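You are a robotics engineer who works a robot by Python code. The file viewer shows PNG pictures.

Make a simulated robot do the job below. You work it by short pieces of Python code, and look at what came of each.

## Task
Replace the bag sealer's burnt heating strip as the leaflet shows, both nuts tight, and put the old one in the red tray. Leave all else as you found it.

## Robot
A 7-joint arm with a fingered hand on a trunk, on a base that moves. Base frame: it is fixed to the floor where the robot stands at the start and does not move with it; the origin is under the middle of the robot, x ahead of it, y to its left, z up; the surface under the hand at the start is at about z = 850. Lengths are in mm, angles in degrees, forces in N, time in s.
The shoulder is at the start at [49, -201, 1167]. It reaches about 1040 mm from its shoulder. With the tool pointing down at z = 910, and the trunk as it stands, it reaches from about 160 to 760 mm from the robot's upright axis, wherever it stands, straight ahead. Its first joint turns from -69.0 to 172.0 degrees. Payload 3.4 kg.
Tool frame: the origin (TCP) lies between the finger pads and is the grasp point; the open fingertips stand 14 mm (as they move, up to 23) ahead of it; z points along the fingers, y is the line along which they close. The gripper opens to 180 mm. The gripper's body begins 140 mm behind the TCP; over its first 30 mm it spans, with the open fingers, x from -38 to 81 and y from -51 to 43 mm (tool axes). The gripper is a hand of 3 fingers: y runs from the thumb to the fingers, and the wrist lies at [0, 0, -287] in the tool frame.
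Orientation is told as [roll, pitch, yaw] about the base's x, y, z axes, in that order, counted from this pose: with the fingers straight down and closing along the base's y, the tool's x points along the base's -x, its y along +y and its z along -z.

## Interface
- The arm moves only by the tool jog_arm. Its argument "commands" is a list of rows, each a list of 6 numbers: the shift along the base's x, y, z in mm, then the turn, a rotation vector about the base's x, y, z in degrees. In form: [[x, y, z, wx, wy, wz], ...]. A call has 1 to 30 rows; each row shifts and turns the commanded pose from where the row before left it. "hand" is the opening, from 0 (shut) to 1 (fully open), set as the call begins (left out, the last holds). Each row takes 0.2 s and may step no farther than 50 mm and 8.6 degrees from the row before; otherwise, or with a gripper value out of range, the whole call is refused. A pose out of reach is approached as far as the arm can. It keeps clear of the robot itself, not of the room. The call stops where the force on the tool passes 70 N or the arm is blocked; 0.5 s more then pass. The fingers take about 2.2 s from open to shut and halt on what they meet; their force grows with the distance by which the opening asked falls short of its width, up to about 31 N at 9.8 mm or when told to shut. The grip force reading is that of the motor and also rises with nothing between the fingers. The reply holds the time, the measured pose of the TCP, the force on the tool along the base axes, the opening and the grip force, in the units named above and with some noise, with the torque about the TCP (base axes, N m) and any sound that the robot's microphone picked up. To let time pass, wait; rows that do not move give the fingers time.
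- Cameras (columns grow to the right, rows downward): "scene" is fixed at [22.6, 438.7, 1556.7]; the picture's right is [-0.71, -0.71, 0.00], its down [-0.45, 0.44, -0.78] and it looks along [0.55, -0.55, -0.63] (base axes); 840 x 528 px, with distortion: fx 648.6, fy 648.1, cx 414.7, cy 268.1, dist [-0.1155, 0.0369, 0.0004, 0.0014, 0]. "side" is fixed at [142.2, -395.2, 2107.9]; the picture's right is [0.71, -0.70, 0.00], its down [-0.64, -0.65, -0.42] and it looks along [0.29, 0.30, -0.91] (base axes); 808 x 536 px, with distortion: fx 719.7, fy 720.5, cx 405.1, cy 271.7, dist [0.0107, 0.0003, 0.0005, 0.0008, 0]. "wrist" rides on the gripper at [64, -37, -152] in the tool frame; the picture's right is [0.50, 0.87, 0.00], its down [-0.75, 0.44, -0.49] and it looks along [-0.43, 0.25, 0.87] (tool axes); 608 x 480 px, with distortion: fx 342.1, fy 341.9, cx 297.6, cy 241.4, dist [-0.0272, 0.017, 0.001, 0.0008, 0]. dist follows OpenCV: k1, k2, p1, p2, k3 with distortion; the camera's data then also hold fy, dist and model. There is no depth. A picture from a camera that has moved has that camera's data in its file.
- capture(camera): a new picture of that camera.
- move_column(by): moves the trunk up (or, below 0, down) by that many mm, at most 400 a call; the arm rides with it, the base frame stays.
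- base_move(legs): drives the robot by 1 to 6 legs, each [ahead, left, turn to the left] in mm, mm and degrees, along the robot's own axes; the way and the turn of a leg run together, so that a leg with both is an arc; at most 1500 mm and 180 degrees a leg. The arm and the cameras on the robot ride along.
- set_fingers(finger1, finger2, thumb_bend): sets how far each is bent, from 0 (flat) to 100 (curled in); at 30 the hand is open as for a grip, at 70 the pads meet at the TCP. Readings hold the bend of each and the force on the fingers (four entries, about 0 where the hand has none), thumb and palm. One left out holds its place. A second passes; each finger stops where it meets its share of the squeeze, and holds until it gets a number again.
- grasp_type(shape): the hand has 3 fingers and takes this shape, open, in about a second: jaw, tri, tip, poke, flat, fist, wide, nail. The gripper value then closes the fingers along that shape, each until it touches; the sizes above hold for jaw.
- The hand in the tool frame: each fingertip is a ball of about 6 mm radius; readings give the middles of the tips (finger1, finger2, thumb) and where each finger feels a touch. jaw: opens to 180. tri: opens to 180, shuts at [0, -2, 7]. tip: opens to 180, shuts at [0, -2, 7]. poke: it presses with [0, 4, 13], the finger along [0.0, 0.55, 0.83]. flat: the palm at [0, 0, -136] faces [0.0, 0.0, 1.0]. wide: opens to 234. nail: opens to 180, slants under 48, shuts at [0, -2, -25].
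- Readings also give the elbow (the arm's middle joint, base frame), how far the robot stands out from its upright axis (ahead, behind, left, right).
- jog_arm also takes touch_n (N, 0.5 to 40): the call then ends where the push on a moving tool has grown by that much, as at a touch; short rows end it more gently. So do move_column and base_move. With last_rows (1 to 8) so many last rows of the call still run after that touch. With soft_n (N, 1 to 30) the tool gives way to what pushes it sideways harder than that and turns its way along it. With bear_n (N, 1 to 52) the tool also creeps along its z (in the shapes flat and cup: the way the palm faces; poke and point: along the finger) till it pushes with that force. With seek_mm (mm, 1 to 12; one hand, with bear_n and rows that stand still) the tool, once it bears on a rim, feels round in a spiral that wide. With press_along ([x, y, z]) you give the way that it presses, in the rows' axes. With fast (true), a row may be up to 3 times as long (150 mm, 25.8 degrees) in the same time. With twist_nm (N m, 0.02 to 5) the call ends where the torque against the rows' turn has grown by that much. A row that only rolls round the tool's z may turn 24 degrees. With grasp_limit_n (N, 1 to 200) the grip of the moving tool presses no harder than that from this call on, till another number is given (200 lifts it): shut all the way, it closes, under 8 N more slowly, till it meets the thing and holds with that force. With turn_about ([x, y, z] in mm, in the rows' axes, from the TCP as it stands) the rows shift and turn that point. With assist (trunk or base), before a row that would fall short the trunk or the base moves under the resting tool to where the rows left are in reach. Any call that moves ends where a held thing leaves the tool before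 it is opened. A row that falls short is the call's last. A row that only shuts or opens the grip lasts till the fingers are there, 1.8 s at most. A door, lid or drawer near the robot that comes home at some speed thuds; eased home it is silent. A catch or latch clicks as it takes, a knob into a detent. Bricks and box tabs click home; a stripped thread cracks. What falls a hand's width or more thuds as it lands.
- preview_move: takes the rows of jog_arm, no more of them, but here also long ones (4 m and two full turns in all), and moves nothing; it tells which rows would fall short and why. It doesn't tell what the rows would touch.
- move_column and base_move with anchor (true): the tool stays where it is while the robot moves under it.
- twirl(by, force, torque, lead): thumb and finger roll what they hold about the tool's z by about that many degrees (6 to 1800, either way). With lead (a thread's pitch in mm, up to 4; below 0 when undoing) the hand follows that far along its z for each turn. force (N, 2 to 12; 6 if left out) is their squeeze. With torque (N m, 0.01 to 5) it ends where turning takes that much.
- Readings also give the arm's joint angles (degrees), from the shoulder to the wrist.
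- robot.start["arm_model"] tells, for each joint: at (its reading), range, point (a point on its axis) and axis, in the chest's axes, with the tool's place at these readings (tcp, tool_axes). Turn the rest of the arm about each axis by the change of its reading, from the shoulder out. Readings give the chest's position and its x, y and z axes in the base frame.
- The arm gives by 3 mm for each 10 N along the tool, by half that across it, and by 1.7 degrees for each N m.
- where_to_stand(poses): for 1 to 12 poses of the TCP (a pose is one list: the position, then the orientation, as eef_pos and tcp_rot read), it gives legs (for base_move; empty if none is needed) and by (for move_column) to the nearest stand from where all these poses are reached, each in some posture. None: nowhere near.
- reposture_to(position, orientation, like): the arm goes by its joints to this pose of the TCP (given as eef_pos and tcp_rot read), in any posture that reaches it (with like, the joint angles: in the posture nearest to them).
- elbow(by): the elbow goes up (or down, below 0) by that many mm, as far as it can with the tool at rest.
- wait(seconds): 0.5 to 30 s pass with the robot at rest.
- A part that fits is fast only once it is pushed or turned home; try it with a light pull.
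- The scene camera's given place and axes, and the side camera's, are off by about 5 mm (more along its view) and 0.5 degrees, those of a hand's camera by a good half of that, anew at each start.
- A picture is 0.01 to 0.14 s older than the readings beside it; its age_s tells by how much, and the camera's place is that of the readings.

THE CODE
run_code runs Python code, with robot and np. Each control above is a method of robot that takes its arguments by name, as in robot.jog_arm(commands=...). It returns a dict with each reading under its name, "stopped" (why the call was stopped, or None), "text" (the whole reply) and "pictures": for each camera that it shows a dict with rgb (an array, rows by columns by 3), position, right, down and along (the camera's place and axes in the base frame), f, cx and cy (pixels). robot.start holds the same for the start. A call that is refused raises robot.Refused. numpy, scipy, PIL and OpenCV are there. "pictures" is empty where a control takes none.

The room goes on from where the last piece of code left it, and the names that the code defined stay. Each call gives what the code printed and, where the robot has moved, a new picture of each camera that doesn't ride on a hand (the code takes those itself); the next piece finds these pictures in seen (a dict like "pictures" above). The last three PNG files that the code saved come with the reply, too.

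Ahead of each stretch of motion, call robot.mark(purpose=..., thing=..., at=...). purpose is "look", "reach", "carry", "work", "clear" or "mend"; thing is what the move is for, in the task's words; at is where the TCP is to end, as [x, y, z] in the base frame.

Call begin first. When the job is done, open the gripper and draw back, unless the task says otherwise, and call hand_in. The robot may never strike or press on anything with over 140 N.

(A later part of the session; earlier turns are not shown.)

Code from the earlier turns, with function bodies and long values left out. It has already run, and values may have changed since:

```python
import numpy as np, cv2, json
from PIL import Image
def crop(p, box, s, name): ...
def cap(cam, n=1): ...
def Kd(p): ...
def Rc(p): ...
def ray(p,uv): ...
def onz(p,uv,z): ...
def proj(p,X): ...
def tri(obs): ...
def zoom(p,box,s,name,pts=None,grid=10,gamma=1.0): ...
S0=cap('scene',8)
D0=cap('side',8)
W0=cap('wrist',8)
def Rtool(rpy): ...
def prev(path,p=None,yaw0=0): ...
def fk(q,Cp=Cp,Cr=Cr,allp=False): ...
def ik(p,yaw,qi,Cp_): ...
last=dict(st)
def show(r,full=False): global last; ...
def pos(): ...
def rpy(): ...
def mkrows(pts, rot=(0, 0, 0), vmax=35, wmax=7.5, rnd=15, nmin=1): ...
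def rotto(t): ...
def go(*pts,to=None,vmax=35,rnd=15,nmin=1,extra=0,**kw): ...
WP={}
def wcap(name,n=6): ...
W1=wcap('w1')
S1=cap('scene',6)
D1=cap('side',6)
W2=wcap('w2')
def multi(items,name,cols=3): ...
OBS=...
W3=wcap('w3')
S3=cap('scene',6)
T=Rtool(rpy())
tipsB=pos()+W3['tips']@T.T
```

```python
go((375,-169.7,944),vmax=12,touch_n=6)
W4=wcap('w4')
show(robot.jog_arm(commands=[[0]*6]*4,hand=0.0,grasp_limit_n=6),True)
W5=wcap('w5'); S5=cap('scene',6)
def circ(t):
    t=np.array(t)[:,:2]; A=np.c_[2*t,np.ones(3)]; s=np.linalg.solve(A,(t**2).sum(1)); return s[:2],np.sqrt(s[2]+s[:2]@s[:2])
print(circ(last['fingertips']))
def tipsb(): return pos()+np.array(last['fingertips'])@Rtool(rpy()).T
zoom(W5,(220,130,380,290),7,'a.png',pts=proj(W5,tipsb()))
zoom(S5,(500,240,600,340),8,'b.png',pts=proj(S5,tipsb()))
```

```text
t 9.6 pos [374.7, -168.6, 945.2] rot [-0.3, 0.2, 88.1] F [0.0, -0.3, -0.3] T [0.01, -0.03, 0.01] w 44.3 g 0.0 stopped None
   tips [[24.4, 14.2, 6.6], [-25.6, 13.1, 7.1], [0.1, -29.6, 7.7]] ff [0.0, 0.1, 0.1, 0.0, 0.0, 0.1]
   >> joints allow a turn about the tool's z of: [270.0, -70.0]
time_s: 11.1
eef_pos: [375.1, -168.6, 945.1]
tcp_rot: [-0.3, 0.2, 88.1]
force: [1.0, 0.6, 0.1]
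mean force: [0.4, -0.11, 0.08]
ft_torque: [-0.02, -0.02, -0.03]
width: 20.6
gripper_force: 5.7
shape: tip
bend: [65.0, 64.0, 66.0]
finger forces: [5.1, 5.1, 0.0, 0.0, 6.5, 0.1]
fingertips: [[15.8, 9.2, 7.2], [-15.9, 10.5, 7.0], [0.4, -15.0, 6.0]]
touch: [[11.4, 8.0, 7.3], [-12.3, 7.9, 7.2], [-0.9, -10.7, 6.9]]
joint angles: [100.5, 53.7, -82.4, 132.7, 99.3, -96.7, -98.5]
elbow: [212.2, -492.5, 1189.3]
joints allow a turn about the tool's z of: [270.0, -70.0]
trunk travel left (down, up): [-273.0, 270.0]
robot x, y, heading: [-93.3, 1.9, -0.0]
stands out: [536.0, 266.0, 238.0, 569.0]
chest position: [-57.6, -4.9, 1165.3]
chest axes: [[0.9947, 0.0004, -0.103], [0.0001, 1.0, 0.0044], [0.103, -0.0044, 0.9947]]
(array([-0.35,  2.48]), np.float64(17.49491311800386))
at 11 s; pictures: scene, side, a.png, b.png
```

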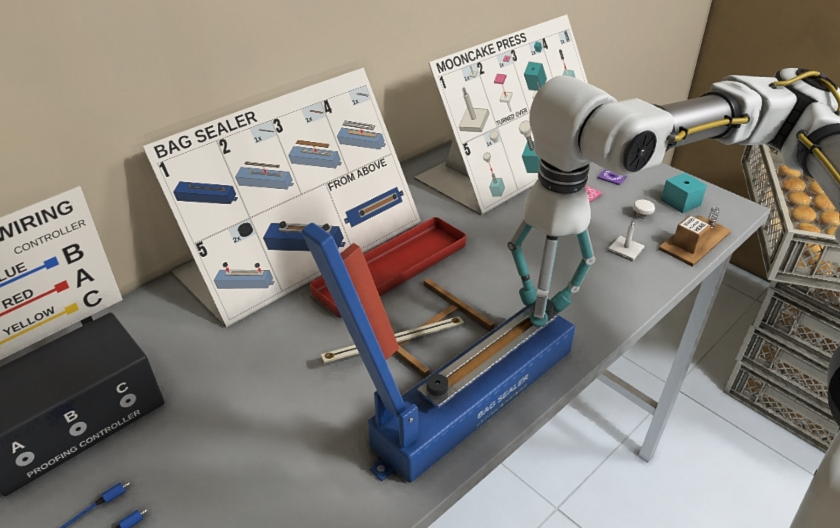

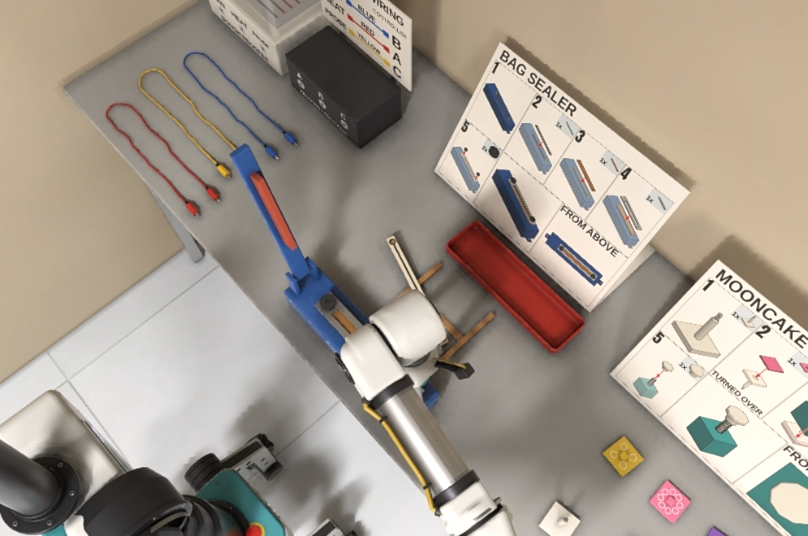

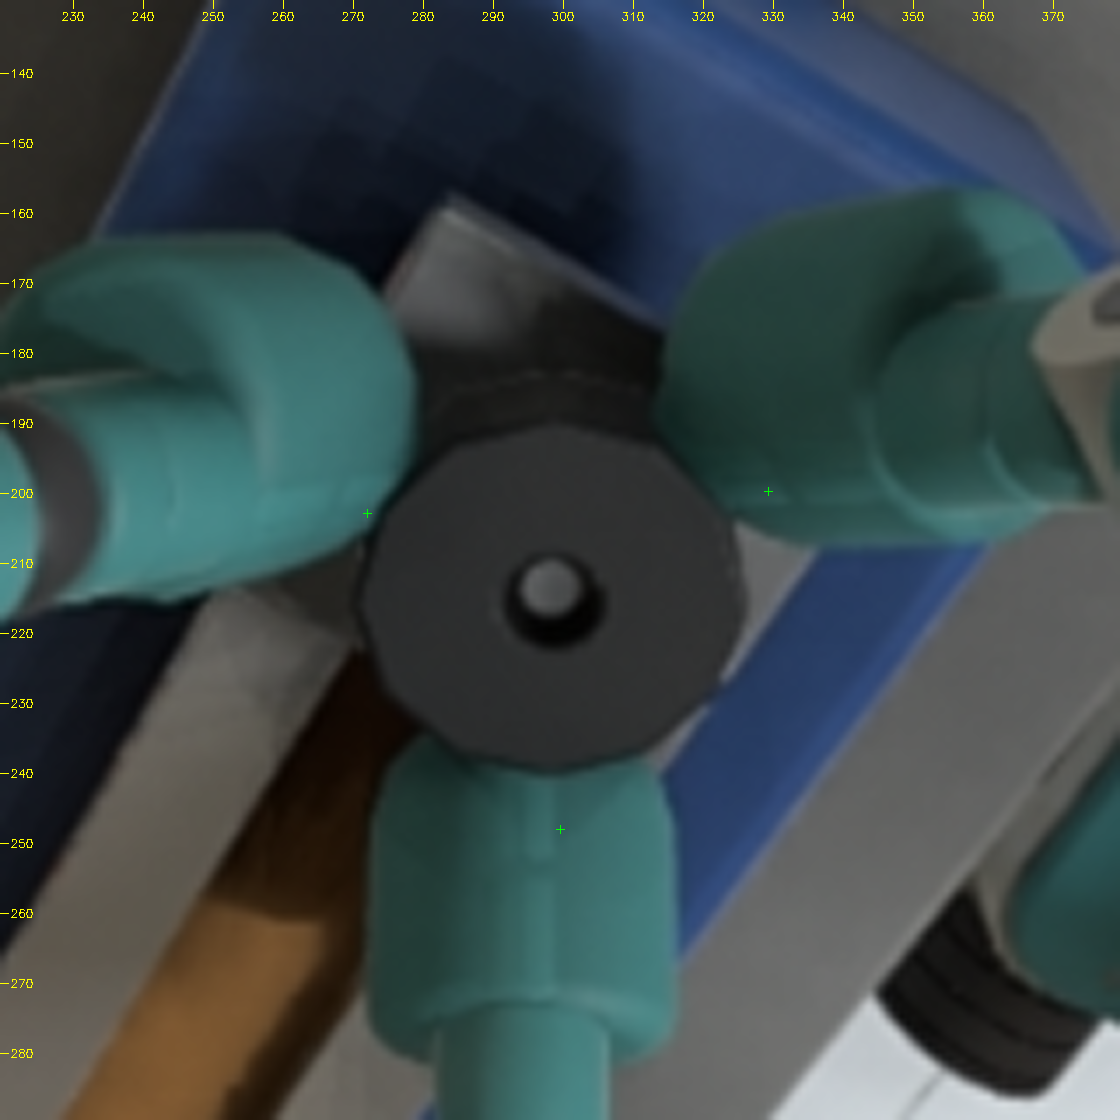

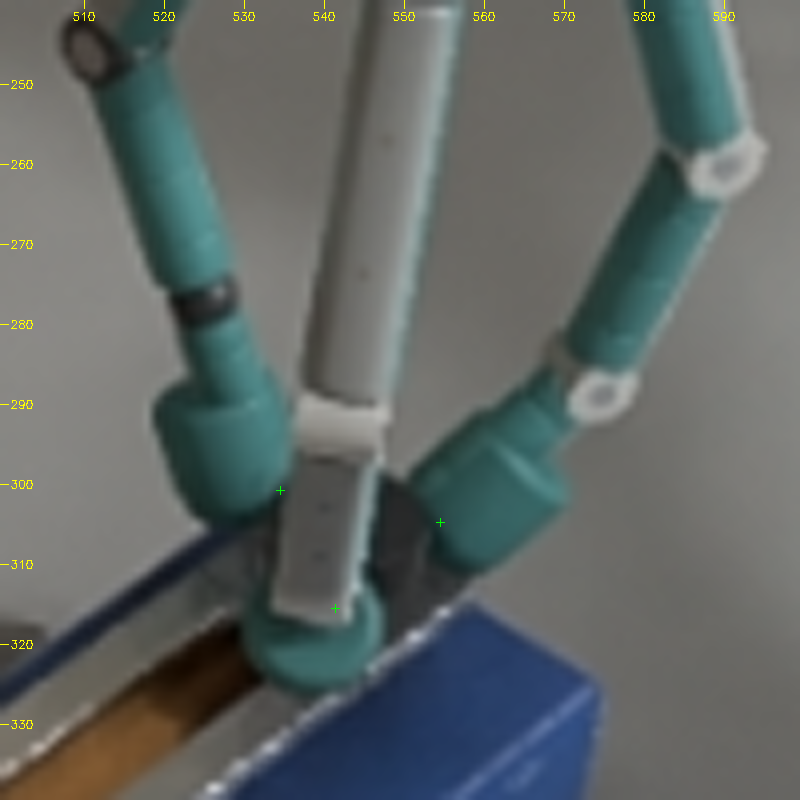

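```python
robot.mark(purpose='work',thing='right nut',at=[373,-168.4,945])
show(robot.jog_arm(commands=[[-2.1,0.2,-0.5,0,0,0]]))
print(circ(last['fingertips']))
W6=wcap('w6')
show(robot.twirl(by=-360,force=9,lead=-1.0),True)
W7=wcap('w7'); S7=cap('scene',6)
multi([(W6,(297,212),60,6,None,.7),(W7,(297,212),60,6,None,.7),(S5,(543,300),40,9,None,.7),(S7,(543,300),40,9,None,.7)],'a.png',cols=2)
```

```text
t 11.6 pos [374.7, -168.5, 945.0] rot [-0.3, 0.2, 88.1] F [3.7, -0.8, -0.1] T [-0.03, -0.03, 0.01] w 20.6 g 5.9 stopped None
   tips [[15.8, 9.2, 7.2], [-16.1, 9.3, 7.5], [0.4, -15.0, 6.0]] ff [4.9, 5.1, 0.1, 0.0, 7.8, 0.1]
   >> touch: [[12.0, 6.3, 7.5], [-11.6, 8.2, 7.6], [0.3, -11.3, 7.2]]
   >> joints allow a turn about the tool's z of: [270.0, -70.0]
(array([-0.17,  2.36]), np.float64(17.373142528965705))
time_s: 43.0
eef_pos: [372.4, -168.5, 944.7]
tcp_rot: [0.1, -0.3, 88.3]
force: [0.4, -0.5, 0.2]
mean force: [0.07, -0.07, -0.17]
ft_torque: [-0.06, 0.01, -0.01]
width: 31.2
gripper_force: 0.2
shape: tip
bend: [63.0, 63.0, 63.0]
finger forces: [0.0, 0.0, 0.1, 0.0, 0.0, 0.1]
fingertips: [[18.8, 10.3, 7.1], [-19.6, 12.0, 7.3], [0.6, -22.3, 7.0]]
joint angles: [86.5, 51.7, -66.4, 132.9, 96.8, -105.8, -97.4]
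elbow: [217.6, -484.8, 1135.5]
trunk travel left (down, up): [-272.0, 270.0]
robot x, y, heading: [-93.3, 1.9, -0.0]
stands out: [539.0, 266.0, 238.0, 568.0]
chest position: [-57.5, -5.4, 1164.6]
chest axes: [[0.9946, 0.0004, -0.1035], [0.0001, 1.0, 0.0044], [0.1035, -0.0043, 0.9946]]
fingers rolled: -360.0
strokes: 3
at 43 s; pictures: scene, side, a.png
```

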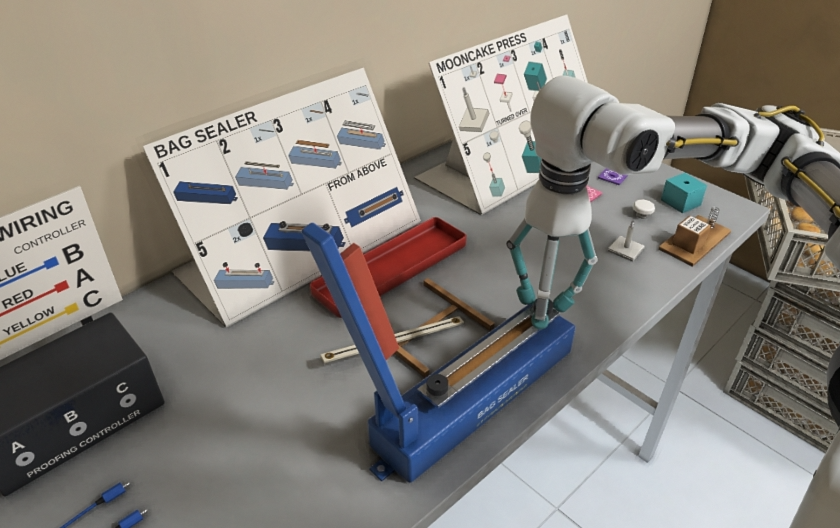

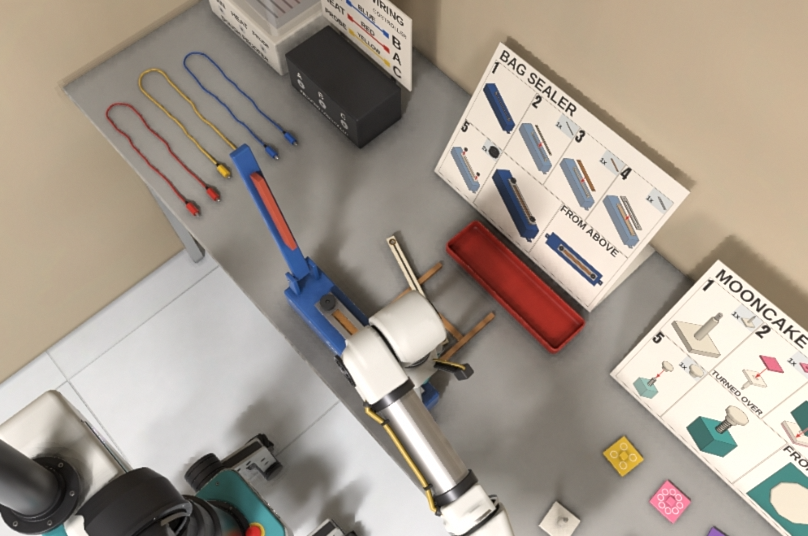

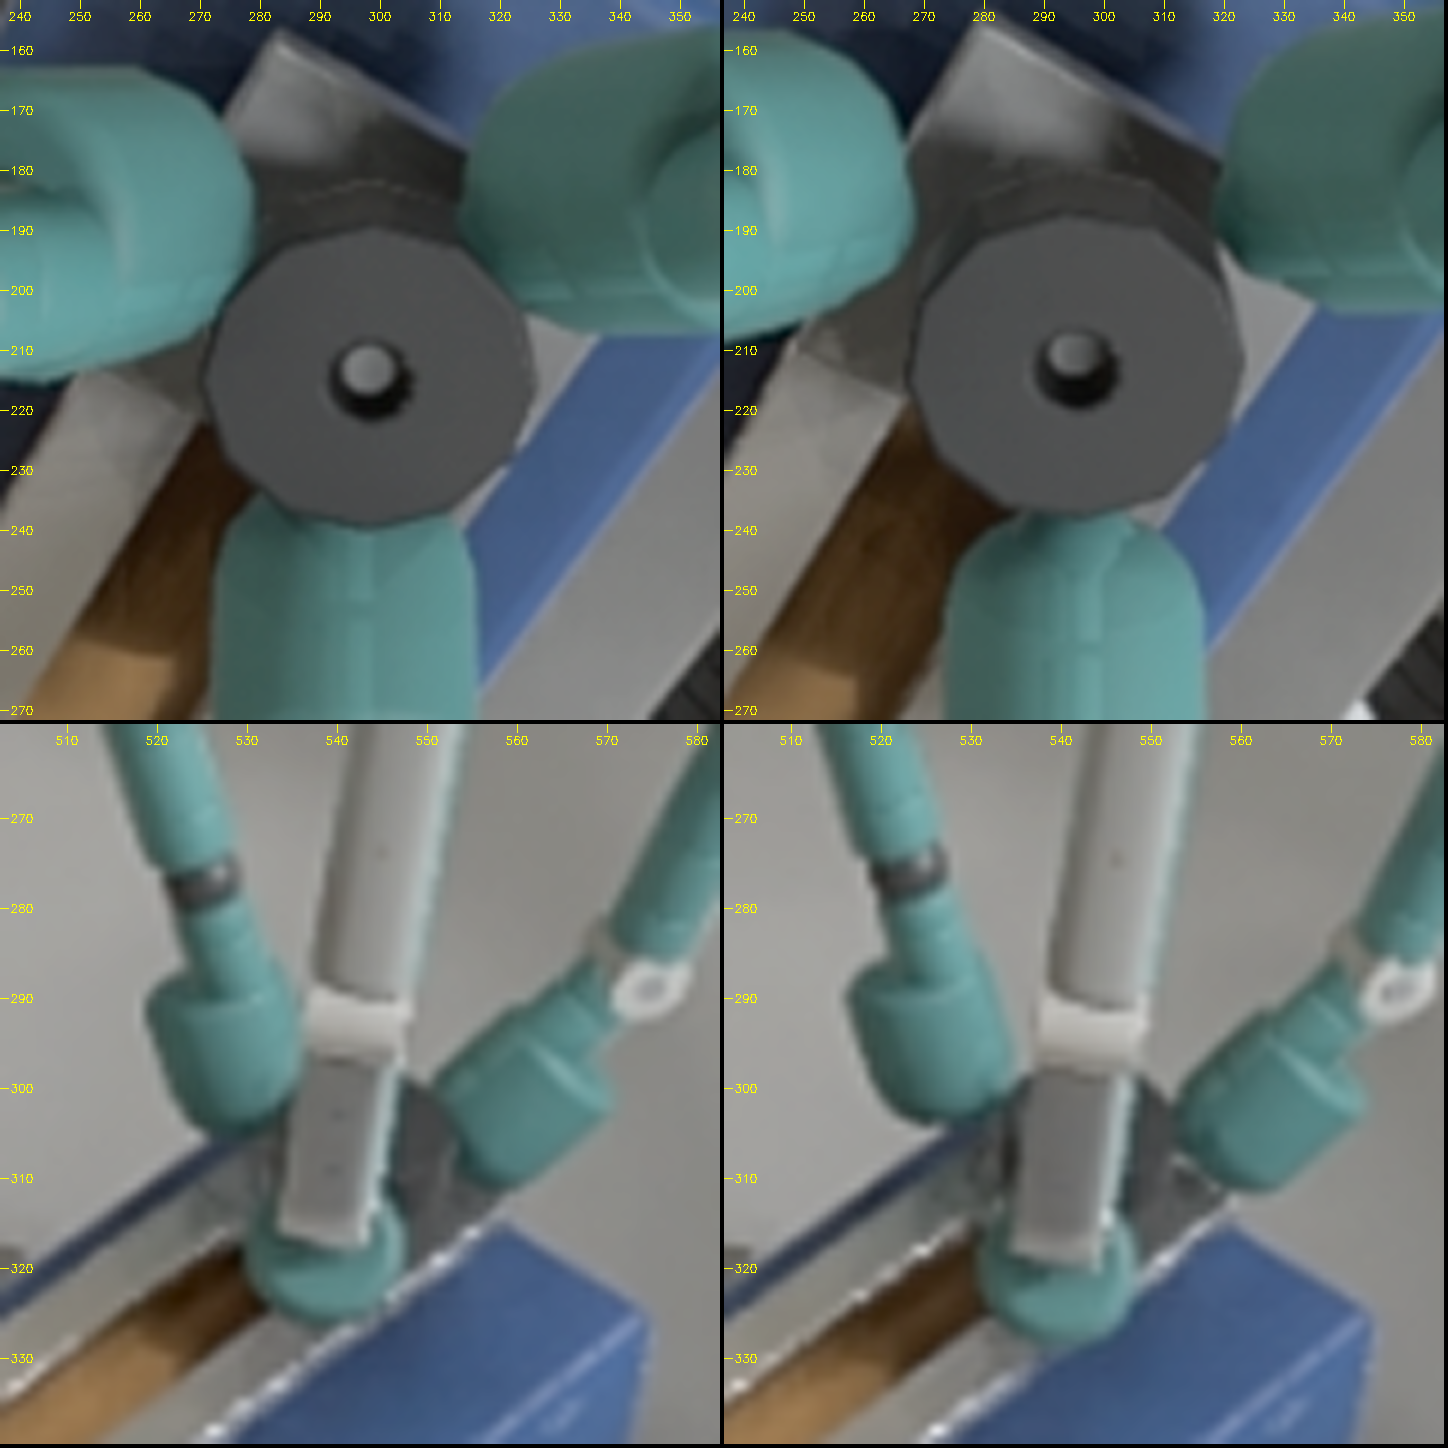

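```python
def totool(X,p=None,r=None):
    p=pos() if p is None else p; r=rpy() if r is None else r
    return (np.array(X)-p)@Rtool(r)
def finger_pt(cam,uv,tcp,r,ang,off):
    T=Rtool(r); n=T@np.array([-np.sin(np.radians(ang)),np.cos(np.radians(ang)),0])
    o,d=ray(cam,uv); s=(off-(o-tcp)@n)/(d@n); X=(o+s*d-tcp)@T
    return np.hypot(*X[:2]),X[2]
print('w50 knuckle',finger_pt(W1,(503.5,194.3),W1['tcp'],W1['rpy'],30,-7),finger_pt(S1,(453.7,174.2),W1['tcp'],W1['rpy'],30,7))
print('w50 j2',finger_pt(W1,(408,159.3),W1['tcp'],W1['rpy'],30,-6),finger_pt(S1,(445.5,205),W1['tcp'],W1['rpy'],30,6))
print('w21 knuckle',finger_pt(S5,(590,260.2),W5['tcp'],W5['rpy'],30,7),finger_pt(S5,(595.3,258.5),W5['tcp'],W5['rpy'],30,7))
zoom(S7,(340,230,460,450),5,'a.png')
zoom(W1,(310,340,420,480),7,'b.png',gamma=.7)
zoom(W7,(0,0,608,480),2,'c.png',grid=50)
```

```text
w50 knuckle (np.float64(68.60345337783068), np.float64(-67.45147327449327)) (np.float64(61.771182342830706), np.float64(-74.5388514576319))
w50 j2 (np.float64(57.43629347431012), np.float64(-11.387194284581913)) (np.float64(51.74507524386308), np.float64(-24.57242874413216))
w21 knuckle (np.float64(55.66734739976849), np.float64(-72.95016849403628)) (np.float64(63.172704828193204), np.float64(-74.55506437670404))
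at 43 s; pictures: a.png, b.png, c.png
```

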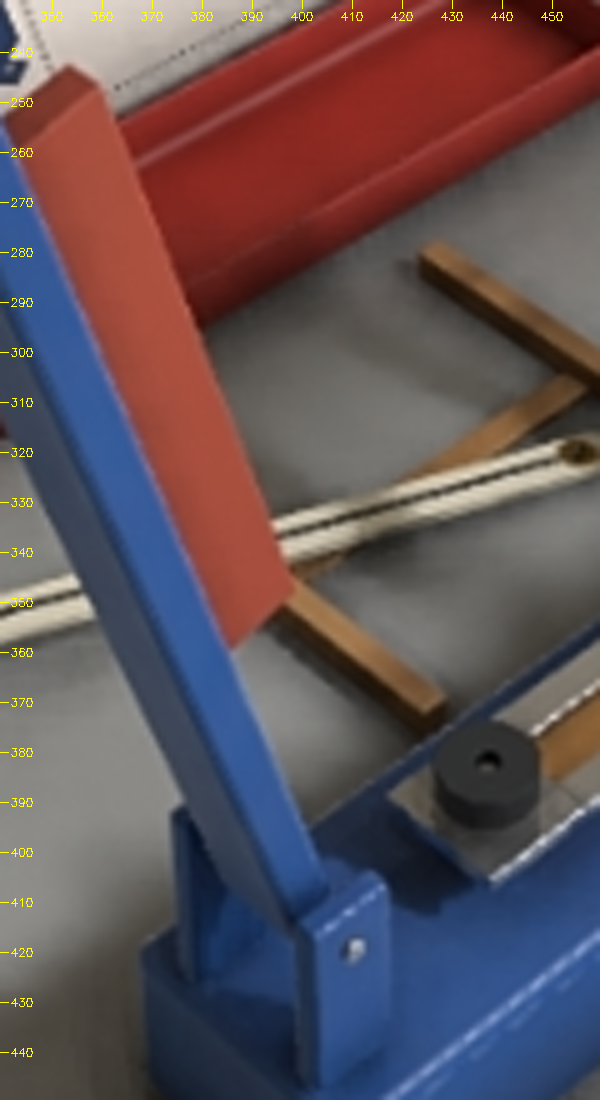

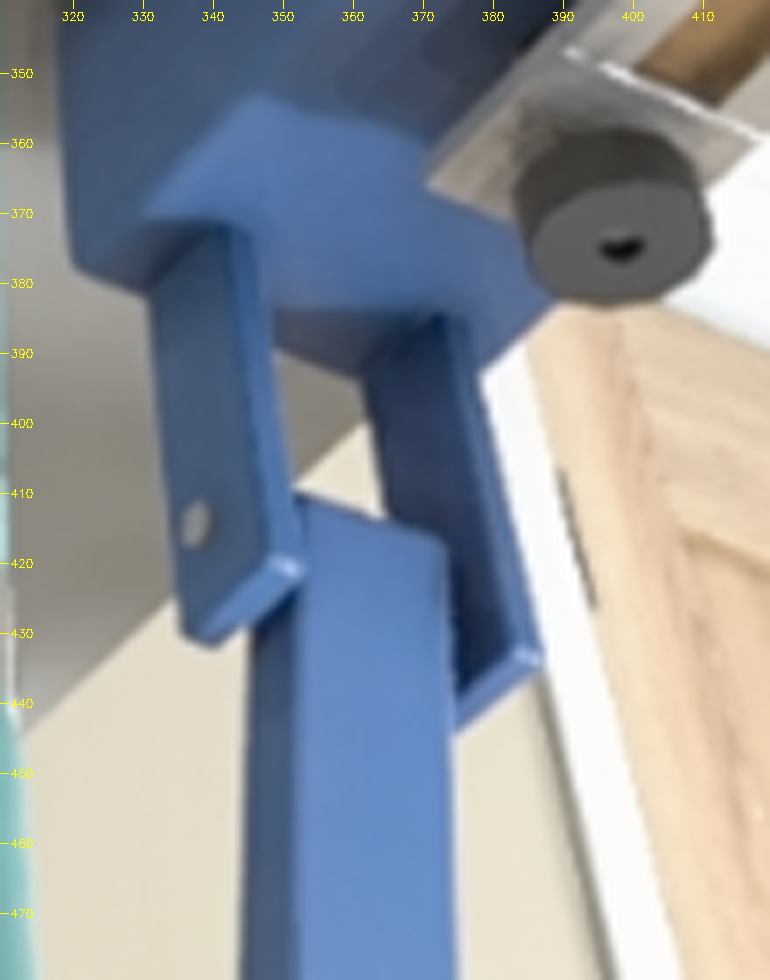

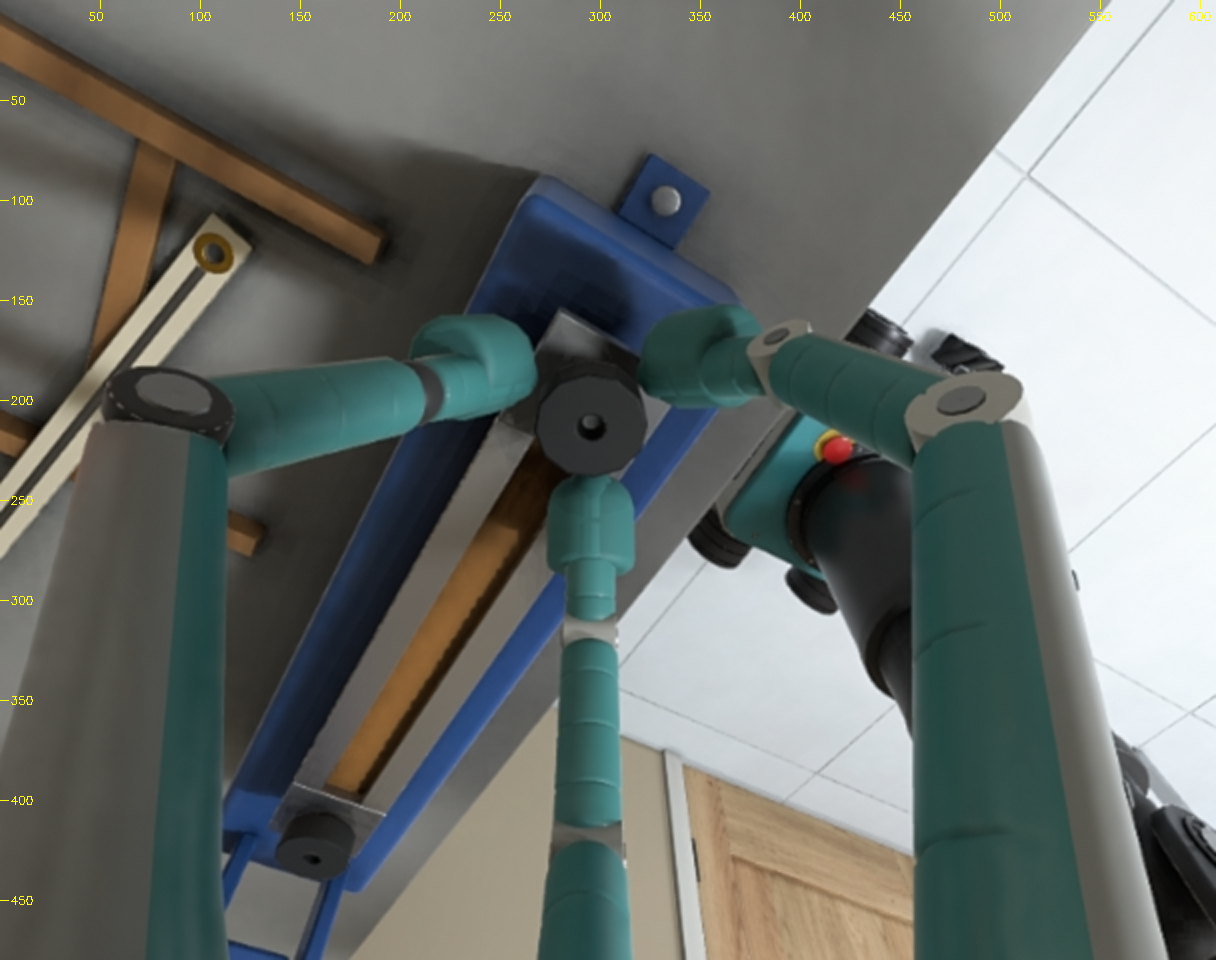

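```python
r=show(robot.twirl(by=-1440,force=7,lead=-1.0),True)
W8=wcap('w8'); S8=cap('scene',6)
multi([(W7,(297,212),60,6,None,.7),(W8,(297,212),60,6,None,.7),(S7,(543,300),40,9,None,.7),(S8,(543,300),40,9,None,.7)],'a.png',cols=2)
```

```text
time_s: 116.0
eef_pos: [372.0, -168.2, 947.5]
tcp_rot: [-0.4, -1.0, 138.4]
force: [0.0, 0.6, 0.2]
mean force: [-0.2, 0.14, -0.49]
ft_torque: [-0.02, -0.01, 0.01]
width: 32.3
gripper_force: 0.0
shape: tip
bend: [62.0, 63.0, 63.0]
finger forces: [0.0, 0.1, 0.1, 0.0, 0.0, 0.0]
fingertips: [[20.4, 12.0, 8.4], [-19.8, 11.3, 7.7], [-0.2, -23.3, 6.8]]
joint angles: [79.7, 49.3, -55.8, 132.7, 97.3, -112.4, -146.6]
elbow: [224.1, -473.9, 1095.3]
trunk travel left (down, up): [-264.0, 278.0]
robot x, y, heading: [-93.3, 1.9, -0.0]
stands out: [564.0, 266.0, 238.0, 561.0]
chest position: [-55.5, -4.3, 1156.9]
chest axes: [[0.9938, 0.0004, -0.1114], [0.0001, 1.0, 0.0043], [0.1114, -0.0043, 0.9938]]
fingers rolled: -950.0
strokes: 6
at 116 s; pictures: scene, side, a.png
```

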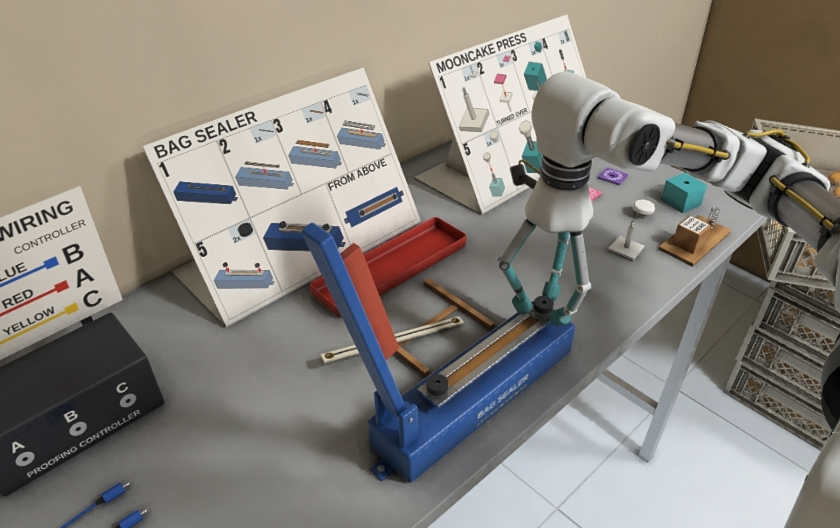

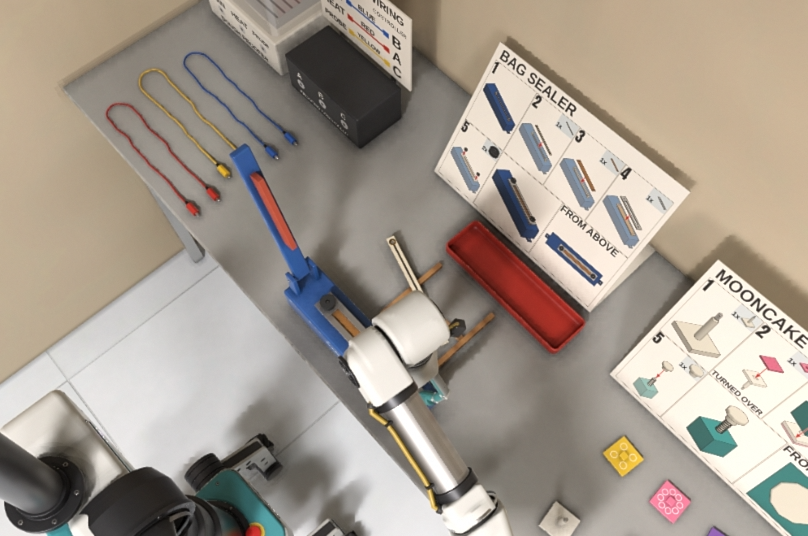

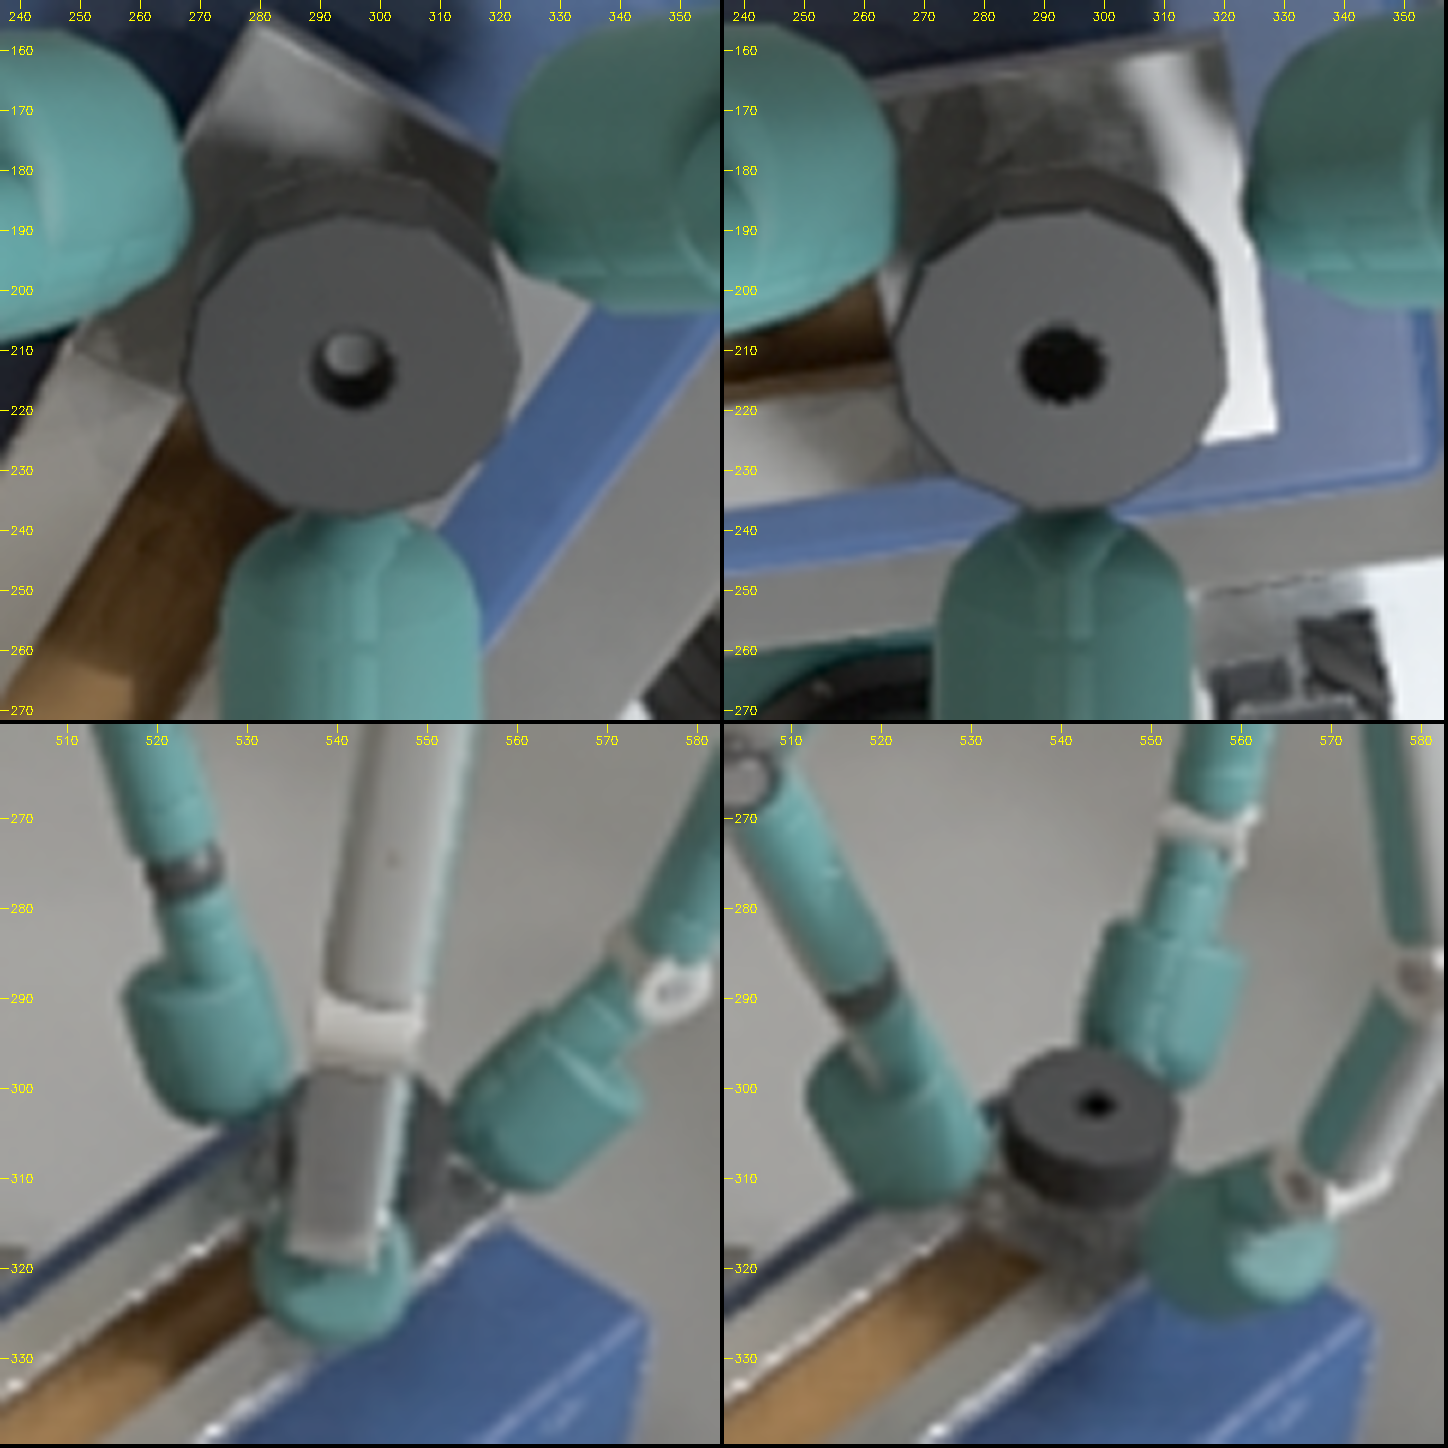

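```python
print({k:v for k,v in r.items() if k not in('pictures','text')})
print(onz(S8,(544,301.8),942.2), tri([(S8,(544,301.8)),(W8,(292.9,212.2))]), tri([(S0,(543,303.7)),(W7,(295.3,213))]))
for z in (942,944,945,946): print(z,proj(S8,[[376.05,-169.96,z]]))
for nm,uv in (('w5',(298.7,215.2)),('w7',(295.3,213)),('w8',(292.9,212.2))):
    p=WP[nm]; print(nm,[np.round(totool(onz(p,uv,z),p['tcp'],p['rpy']),1) for z in (942,943,945.6)])
```

```text
{'stopped': None, 'time_s': 116.0, 'eef_pos': [372.0, -168.2, 947.5], 'tcp_rot': [-0.4, -1.0, 138.4], 'force': [0.0, 0.6, 0.2], 'mean force': [-0.2, 0.14, -0.49], 'ft_torque': [-0.02, -0.01, 0.01], 'width': 32.3, 'gripper_force': 0.0, 'shape': 'tip', 'bend': [62.0, 63.0, 63.0], 'finger forces': [0.0, 0.1, 0.1, 0.0, 0.0, 0.0], 'fingertips': [[20.4, 12.0, 8.4], [-19.8, 11.3, 7.7], [-0.2, -23.3, 6.8]], 'joint angles': [79.7, 49.3, -55.8, 132.7, 97.3, -112.4, -146.6], 'elbow': [224.1, -473.9, 1095.3], 'trunk travel left (down, up)': [-264.0, 278.0], 'robot x, y, heading': [-93.3, 1.9, -0.0], 'stands out': [564.0, 266.0, 238.0, 561.0], 'chest position': [-55.5, -4.3, 1156.9], 'chest axes': [[0.9938, 0.0004, -0.1114], [0.0001, 1.0, 0.0043], [0.1114, -0.0043, 0.9938]], 'fingers rolled': -950.0, 'strokes': 6}
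[ 377.46 -174.25  942.2 ] (array([ 374.97, -167.5 ,  947.79]), [1.3, 1.3]) (array([ 376.27, -170.  ,  942.08]), [0.17, 0.17])
942 [[542.98 303.81]]
944 [[543.16 302.76]]
945 [[543.25 302.23]]
946 [[543.34 301.7 ]]
w5 [array([ 2.4, -0.7,  3.1]), array([ 2.8, -0.9,  2.1]), array([ 3.8, -1.5, -0.5])]
w7 [array([ 1.3, -4.1,  2.7]), array([ 1.7, -4.3,  1.7]), array([ 2.7, -4.8, -0.9])]
w8 [array([-0.4, -2.6,  5.5]), array([ 0. , -2.8,  4.5]), array([ 1.1, -3.3,  1.9])]
at 116 s; pictures: none, as the robot has not moved
```

```python
import datetime
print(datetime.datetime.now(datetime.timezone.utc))
show(robot.elbow(by=120)); print(last['joint angles'],last['elbow'])
r=show(robot.twirl(by=-1440,force=6,lead=-1.0),True)
W9=wcap('w9'); S9=cap('scene',6)
multi([(W8,(297,212),60,6,None,.7),(W9,(297,212),60,6,None,.7),(S8,(543,300),40,9,None,.7),(S9,(543,300),40,9,None,.7)],'a.png',cols=2)
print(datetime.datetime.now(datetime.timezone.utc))
```

```text
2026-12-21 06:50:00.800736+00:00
t 117.7 pos [371.9, -168.5, 947.4] rot [-0.3, -1.0, 138.4] F [-0.6, -0.5, 0.7] T [-0.01, 0.01, -0.02] w 32.3 g 0.1 stopped None
   tips [[20.4, 12.0, 8.4], [-19.8, 11.3, 7.7], [-0.2, -23.3, 6.8]] ff [0.1, 0.1, 0.1, 0.0, 0.1, 0.1]
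[108.7, 54.4, -89.7, 132.5, 103.2, -92.3, -149.9] [202.0, -492.5, 1212.1]
time_s: 134.9
eef_pos: [374.6, -167.9, 951.7]
tcp_rot: [-0.4, -1.2, 138.4]
force: [0.4, 0.1, -0.3]
ft_torque: [-0.04, 0.01, -0.02]
width: 24.4
gripper_force: 4.5
shape: tip
bend: [65.0, 65.0, 65.0]
finger forces: [4.0, 3.6, 0.0, 0.1, 3.0, 0.0]
fingertips: [[15.5, 9.3, 6.7], [-16.4, 9.0, 7.4], [0.3, -16.8, 6.9]]
touch: [[12.1, 6.3, 7.1], [-11.6, 8.1, 7.5], [1.6, -13.1, 6.8]]
joint angles: [97.6, 53.8, -76.3, 132.2, 101.4, -99.7, -148.8]
elbow: [213.8, -494.6, 1171.8]
trunk travel left (down, up): [-266.0, 276.0]
robot x, y, heading: [-93.3, 1.9, -0.0]
stands out: [565.0, 266.0, 238.0, 573.0]
chest position: [-56.6, -5.2, 1160.2]
chest axes: [[0.9941, 0.0004, -0.1085], [0.0001, 1.0, 0.0043], [0.1085, -0.0043, 0.9941]]
fingers rolled: -180.0
strokes: 2
stopped: it has come off its thread and is still held
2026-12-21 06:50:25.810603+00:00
at 135 s; pictures: scene, side, a.png
```

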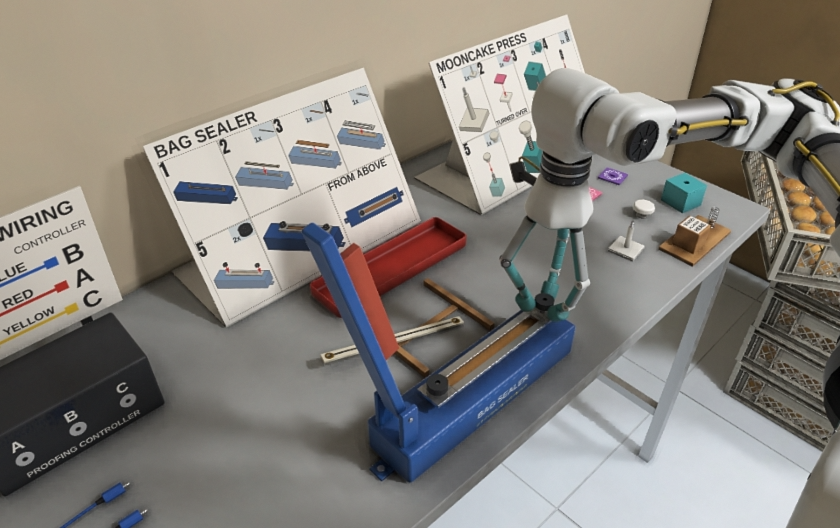

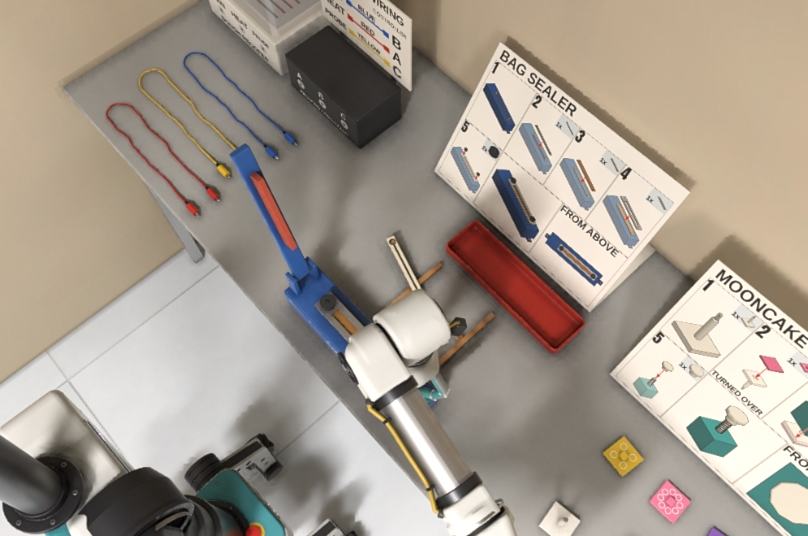

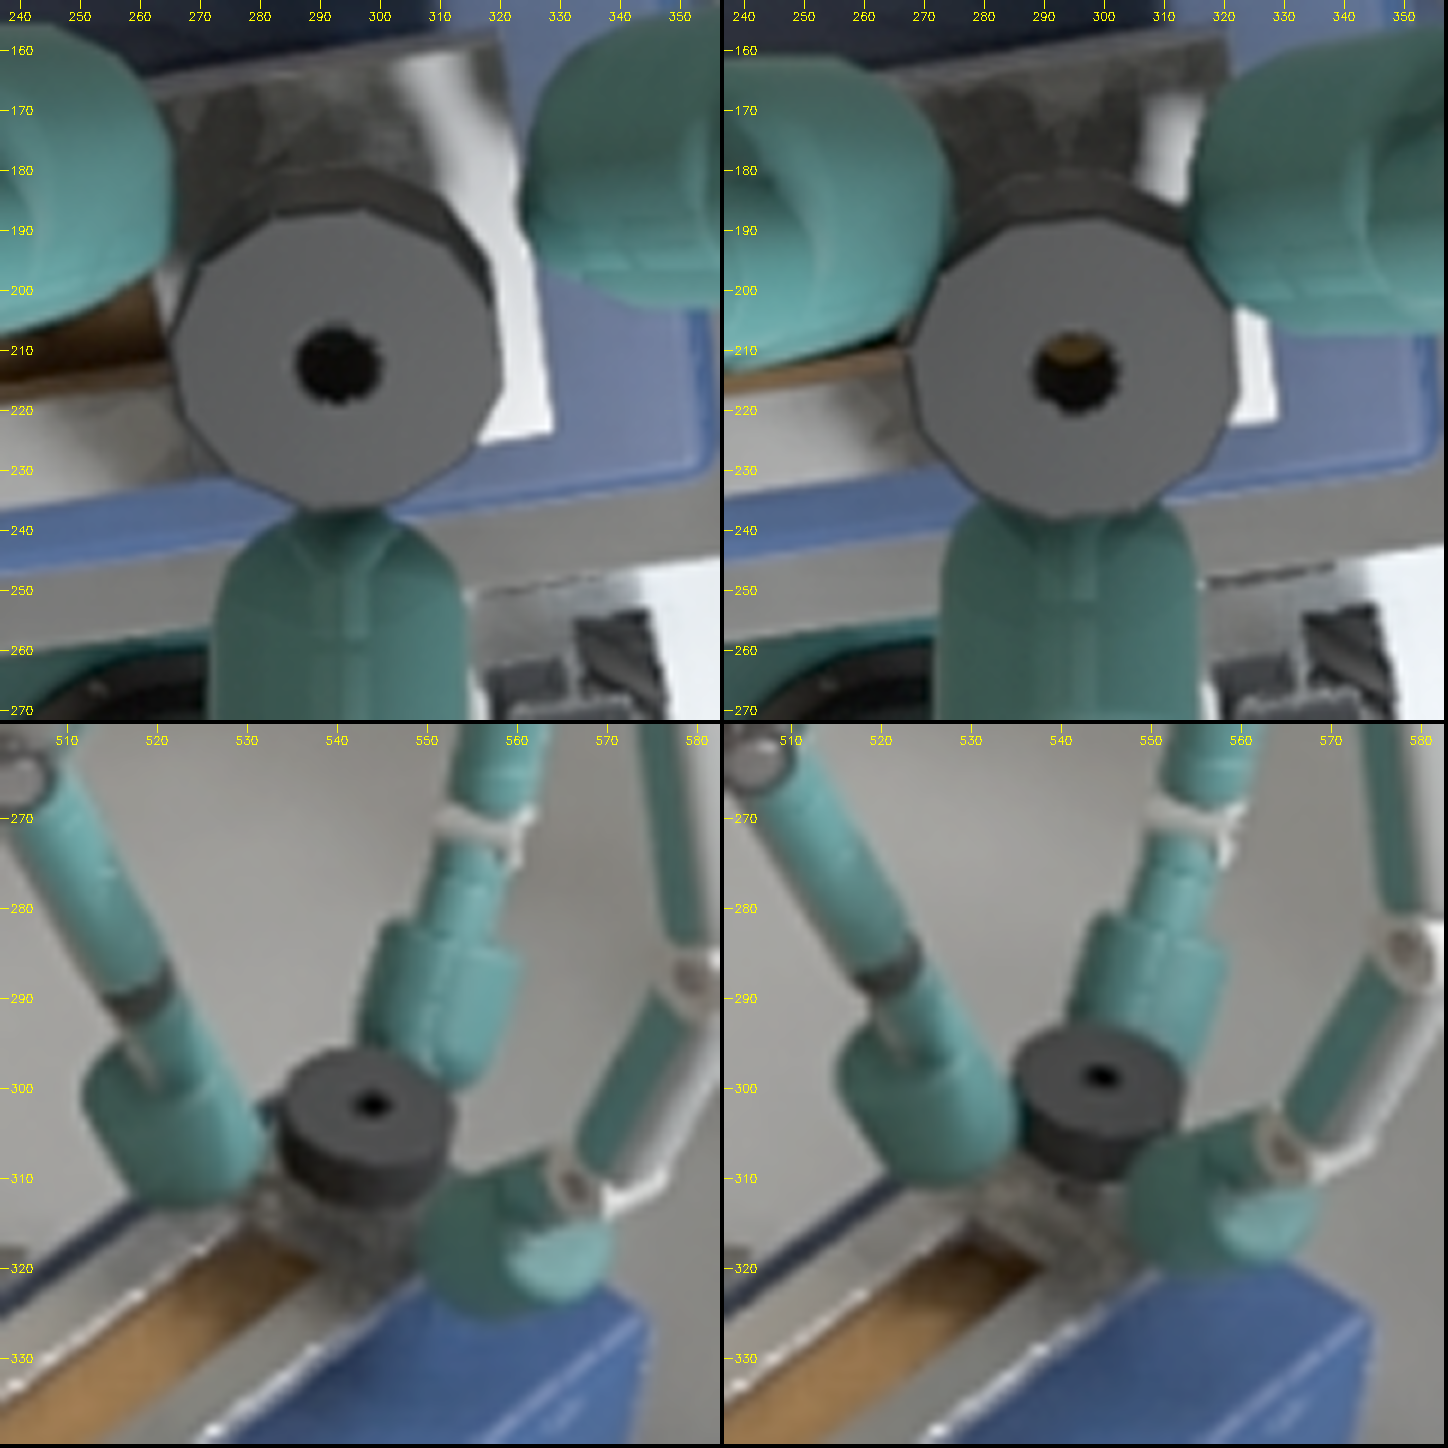

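```python
print(onz(S0,(625,255),850),onz(S0,(555,211),850))
robot.mark(purpose='carry',thing='right nut',at=[480,-275,868])
p=pos()
show(robot.jog_arm(commands=[[0,0,4,0,0,0],[0,0,7,0,0,0],[0,0,10,0,0,0]],grasp_limit_n=7,hand=0.0))
S10=cap('scene',6); W10=wcap('w10')
multi([(W10,(297,200),70,5,None,.7),(S10,(543,300),35,10,None,.7)],'a.png',cols=2)
```

```text
[ 401.82 -472.71  850.  ] [ 574.31 -498.58  850.  ]
t 136.1 pos [373.0, -169.6, 973.5] rot [-0.4, -1.1, 138.4] F [0.9, 0.7, -0.5] T [-0.02, 0.02, 0.02] w 25.7 g 5.0 stopped None
   tips [[15.0, 9.7, 6.3], [-16.4, 9.0, 7.4], [-0.1, -17.4, 6.0]] ff [4.2, 3.9, 0.1, 0.1, 3.8, 0.1]
   >> touch: [[12.5, 6.1, 7.1], [-12.0, 8.2, 7.1], [0.6, -13.1, 6.9]]
   >> joints allow a turn about the tool's z of: [320.0, -20.0]
at 136 s; pictures: scene, side, a.png
```

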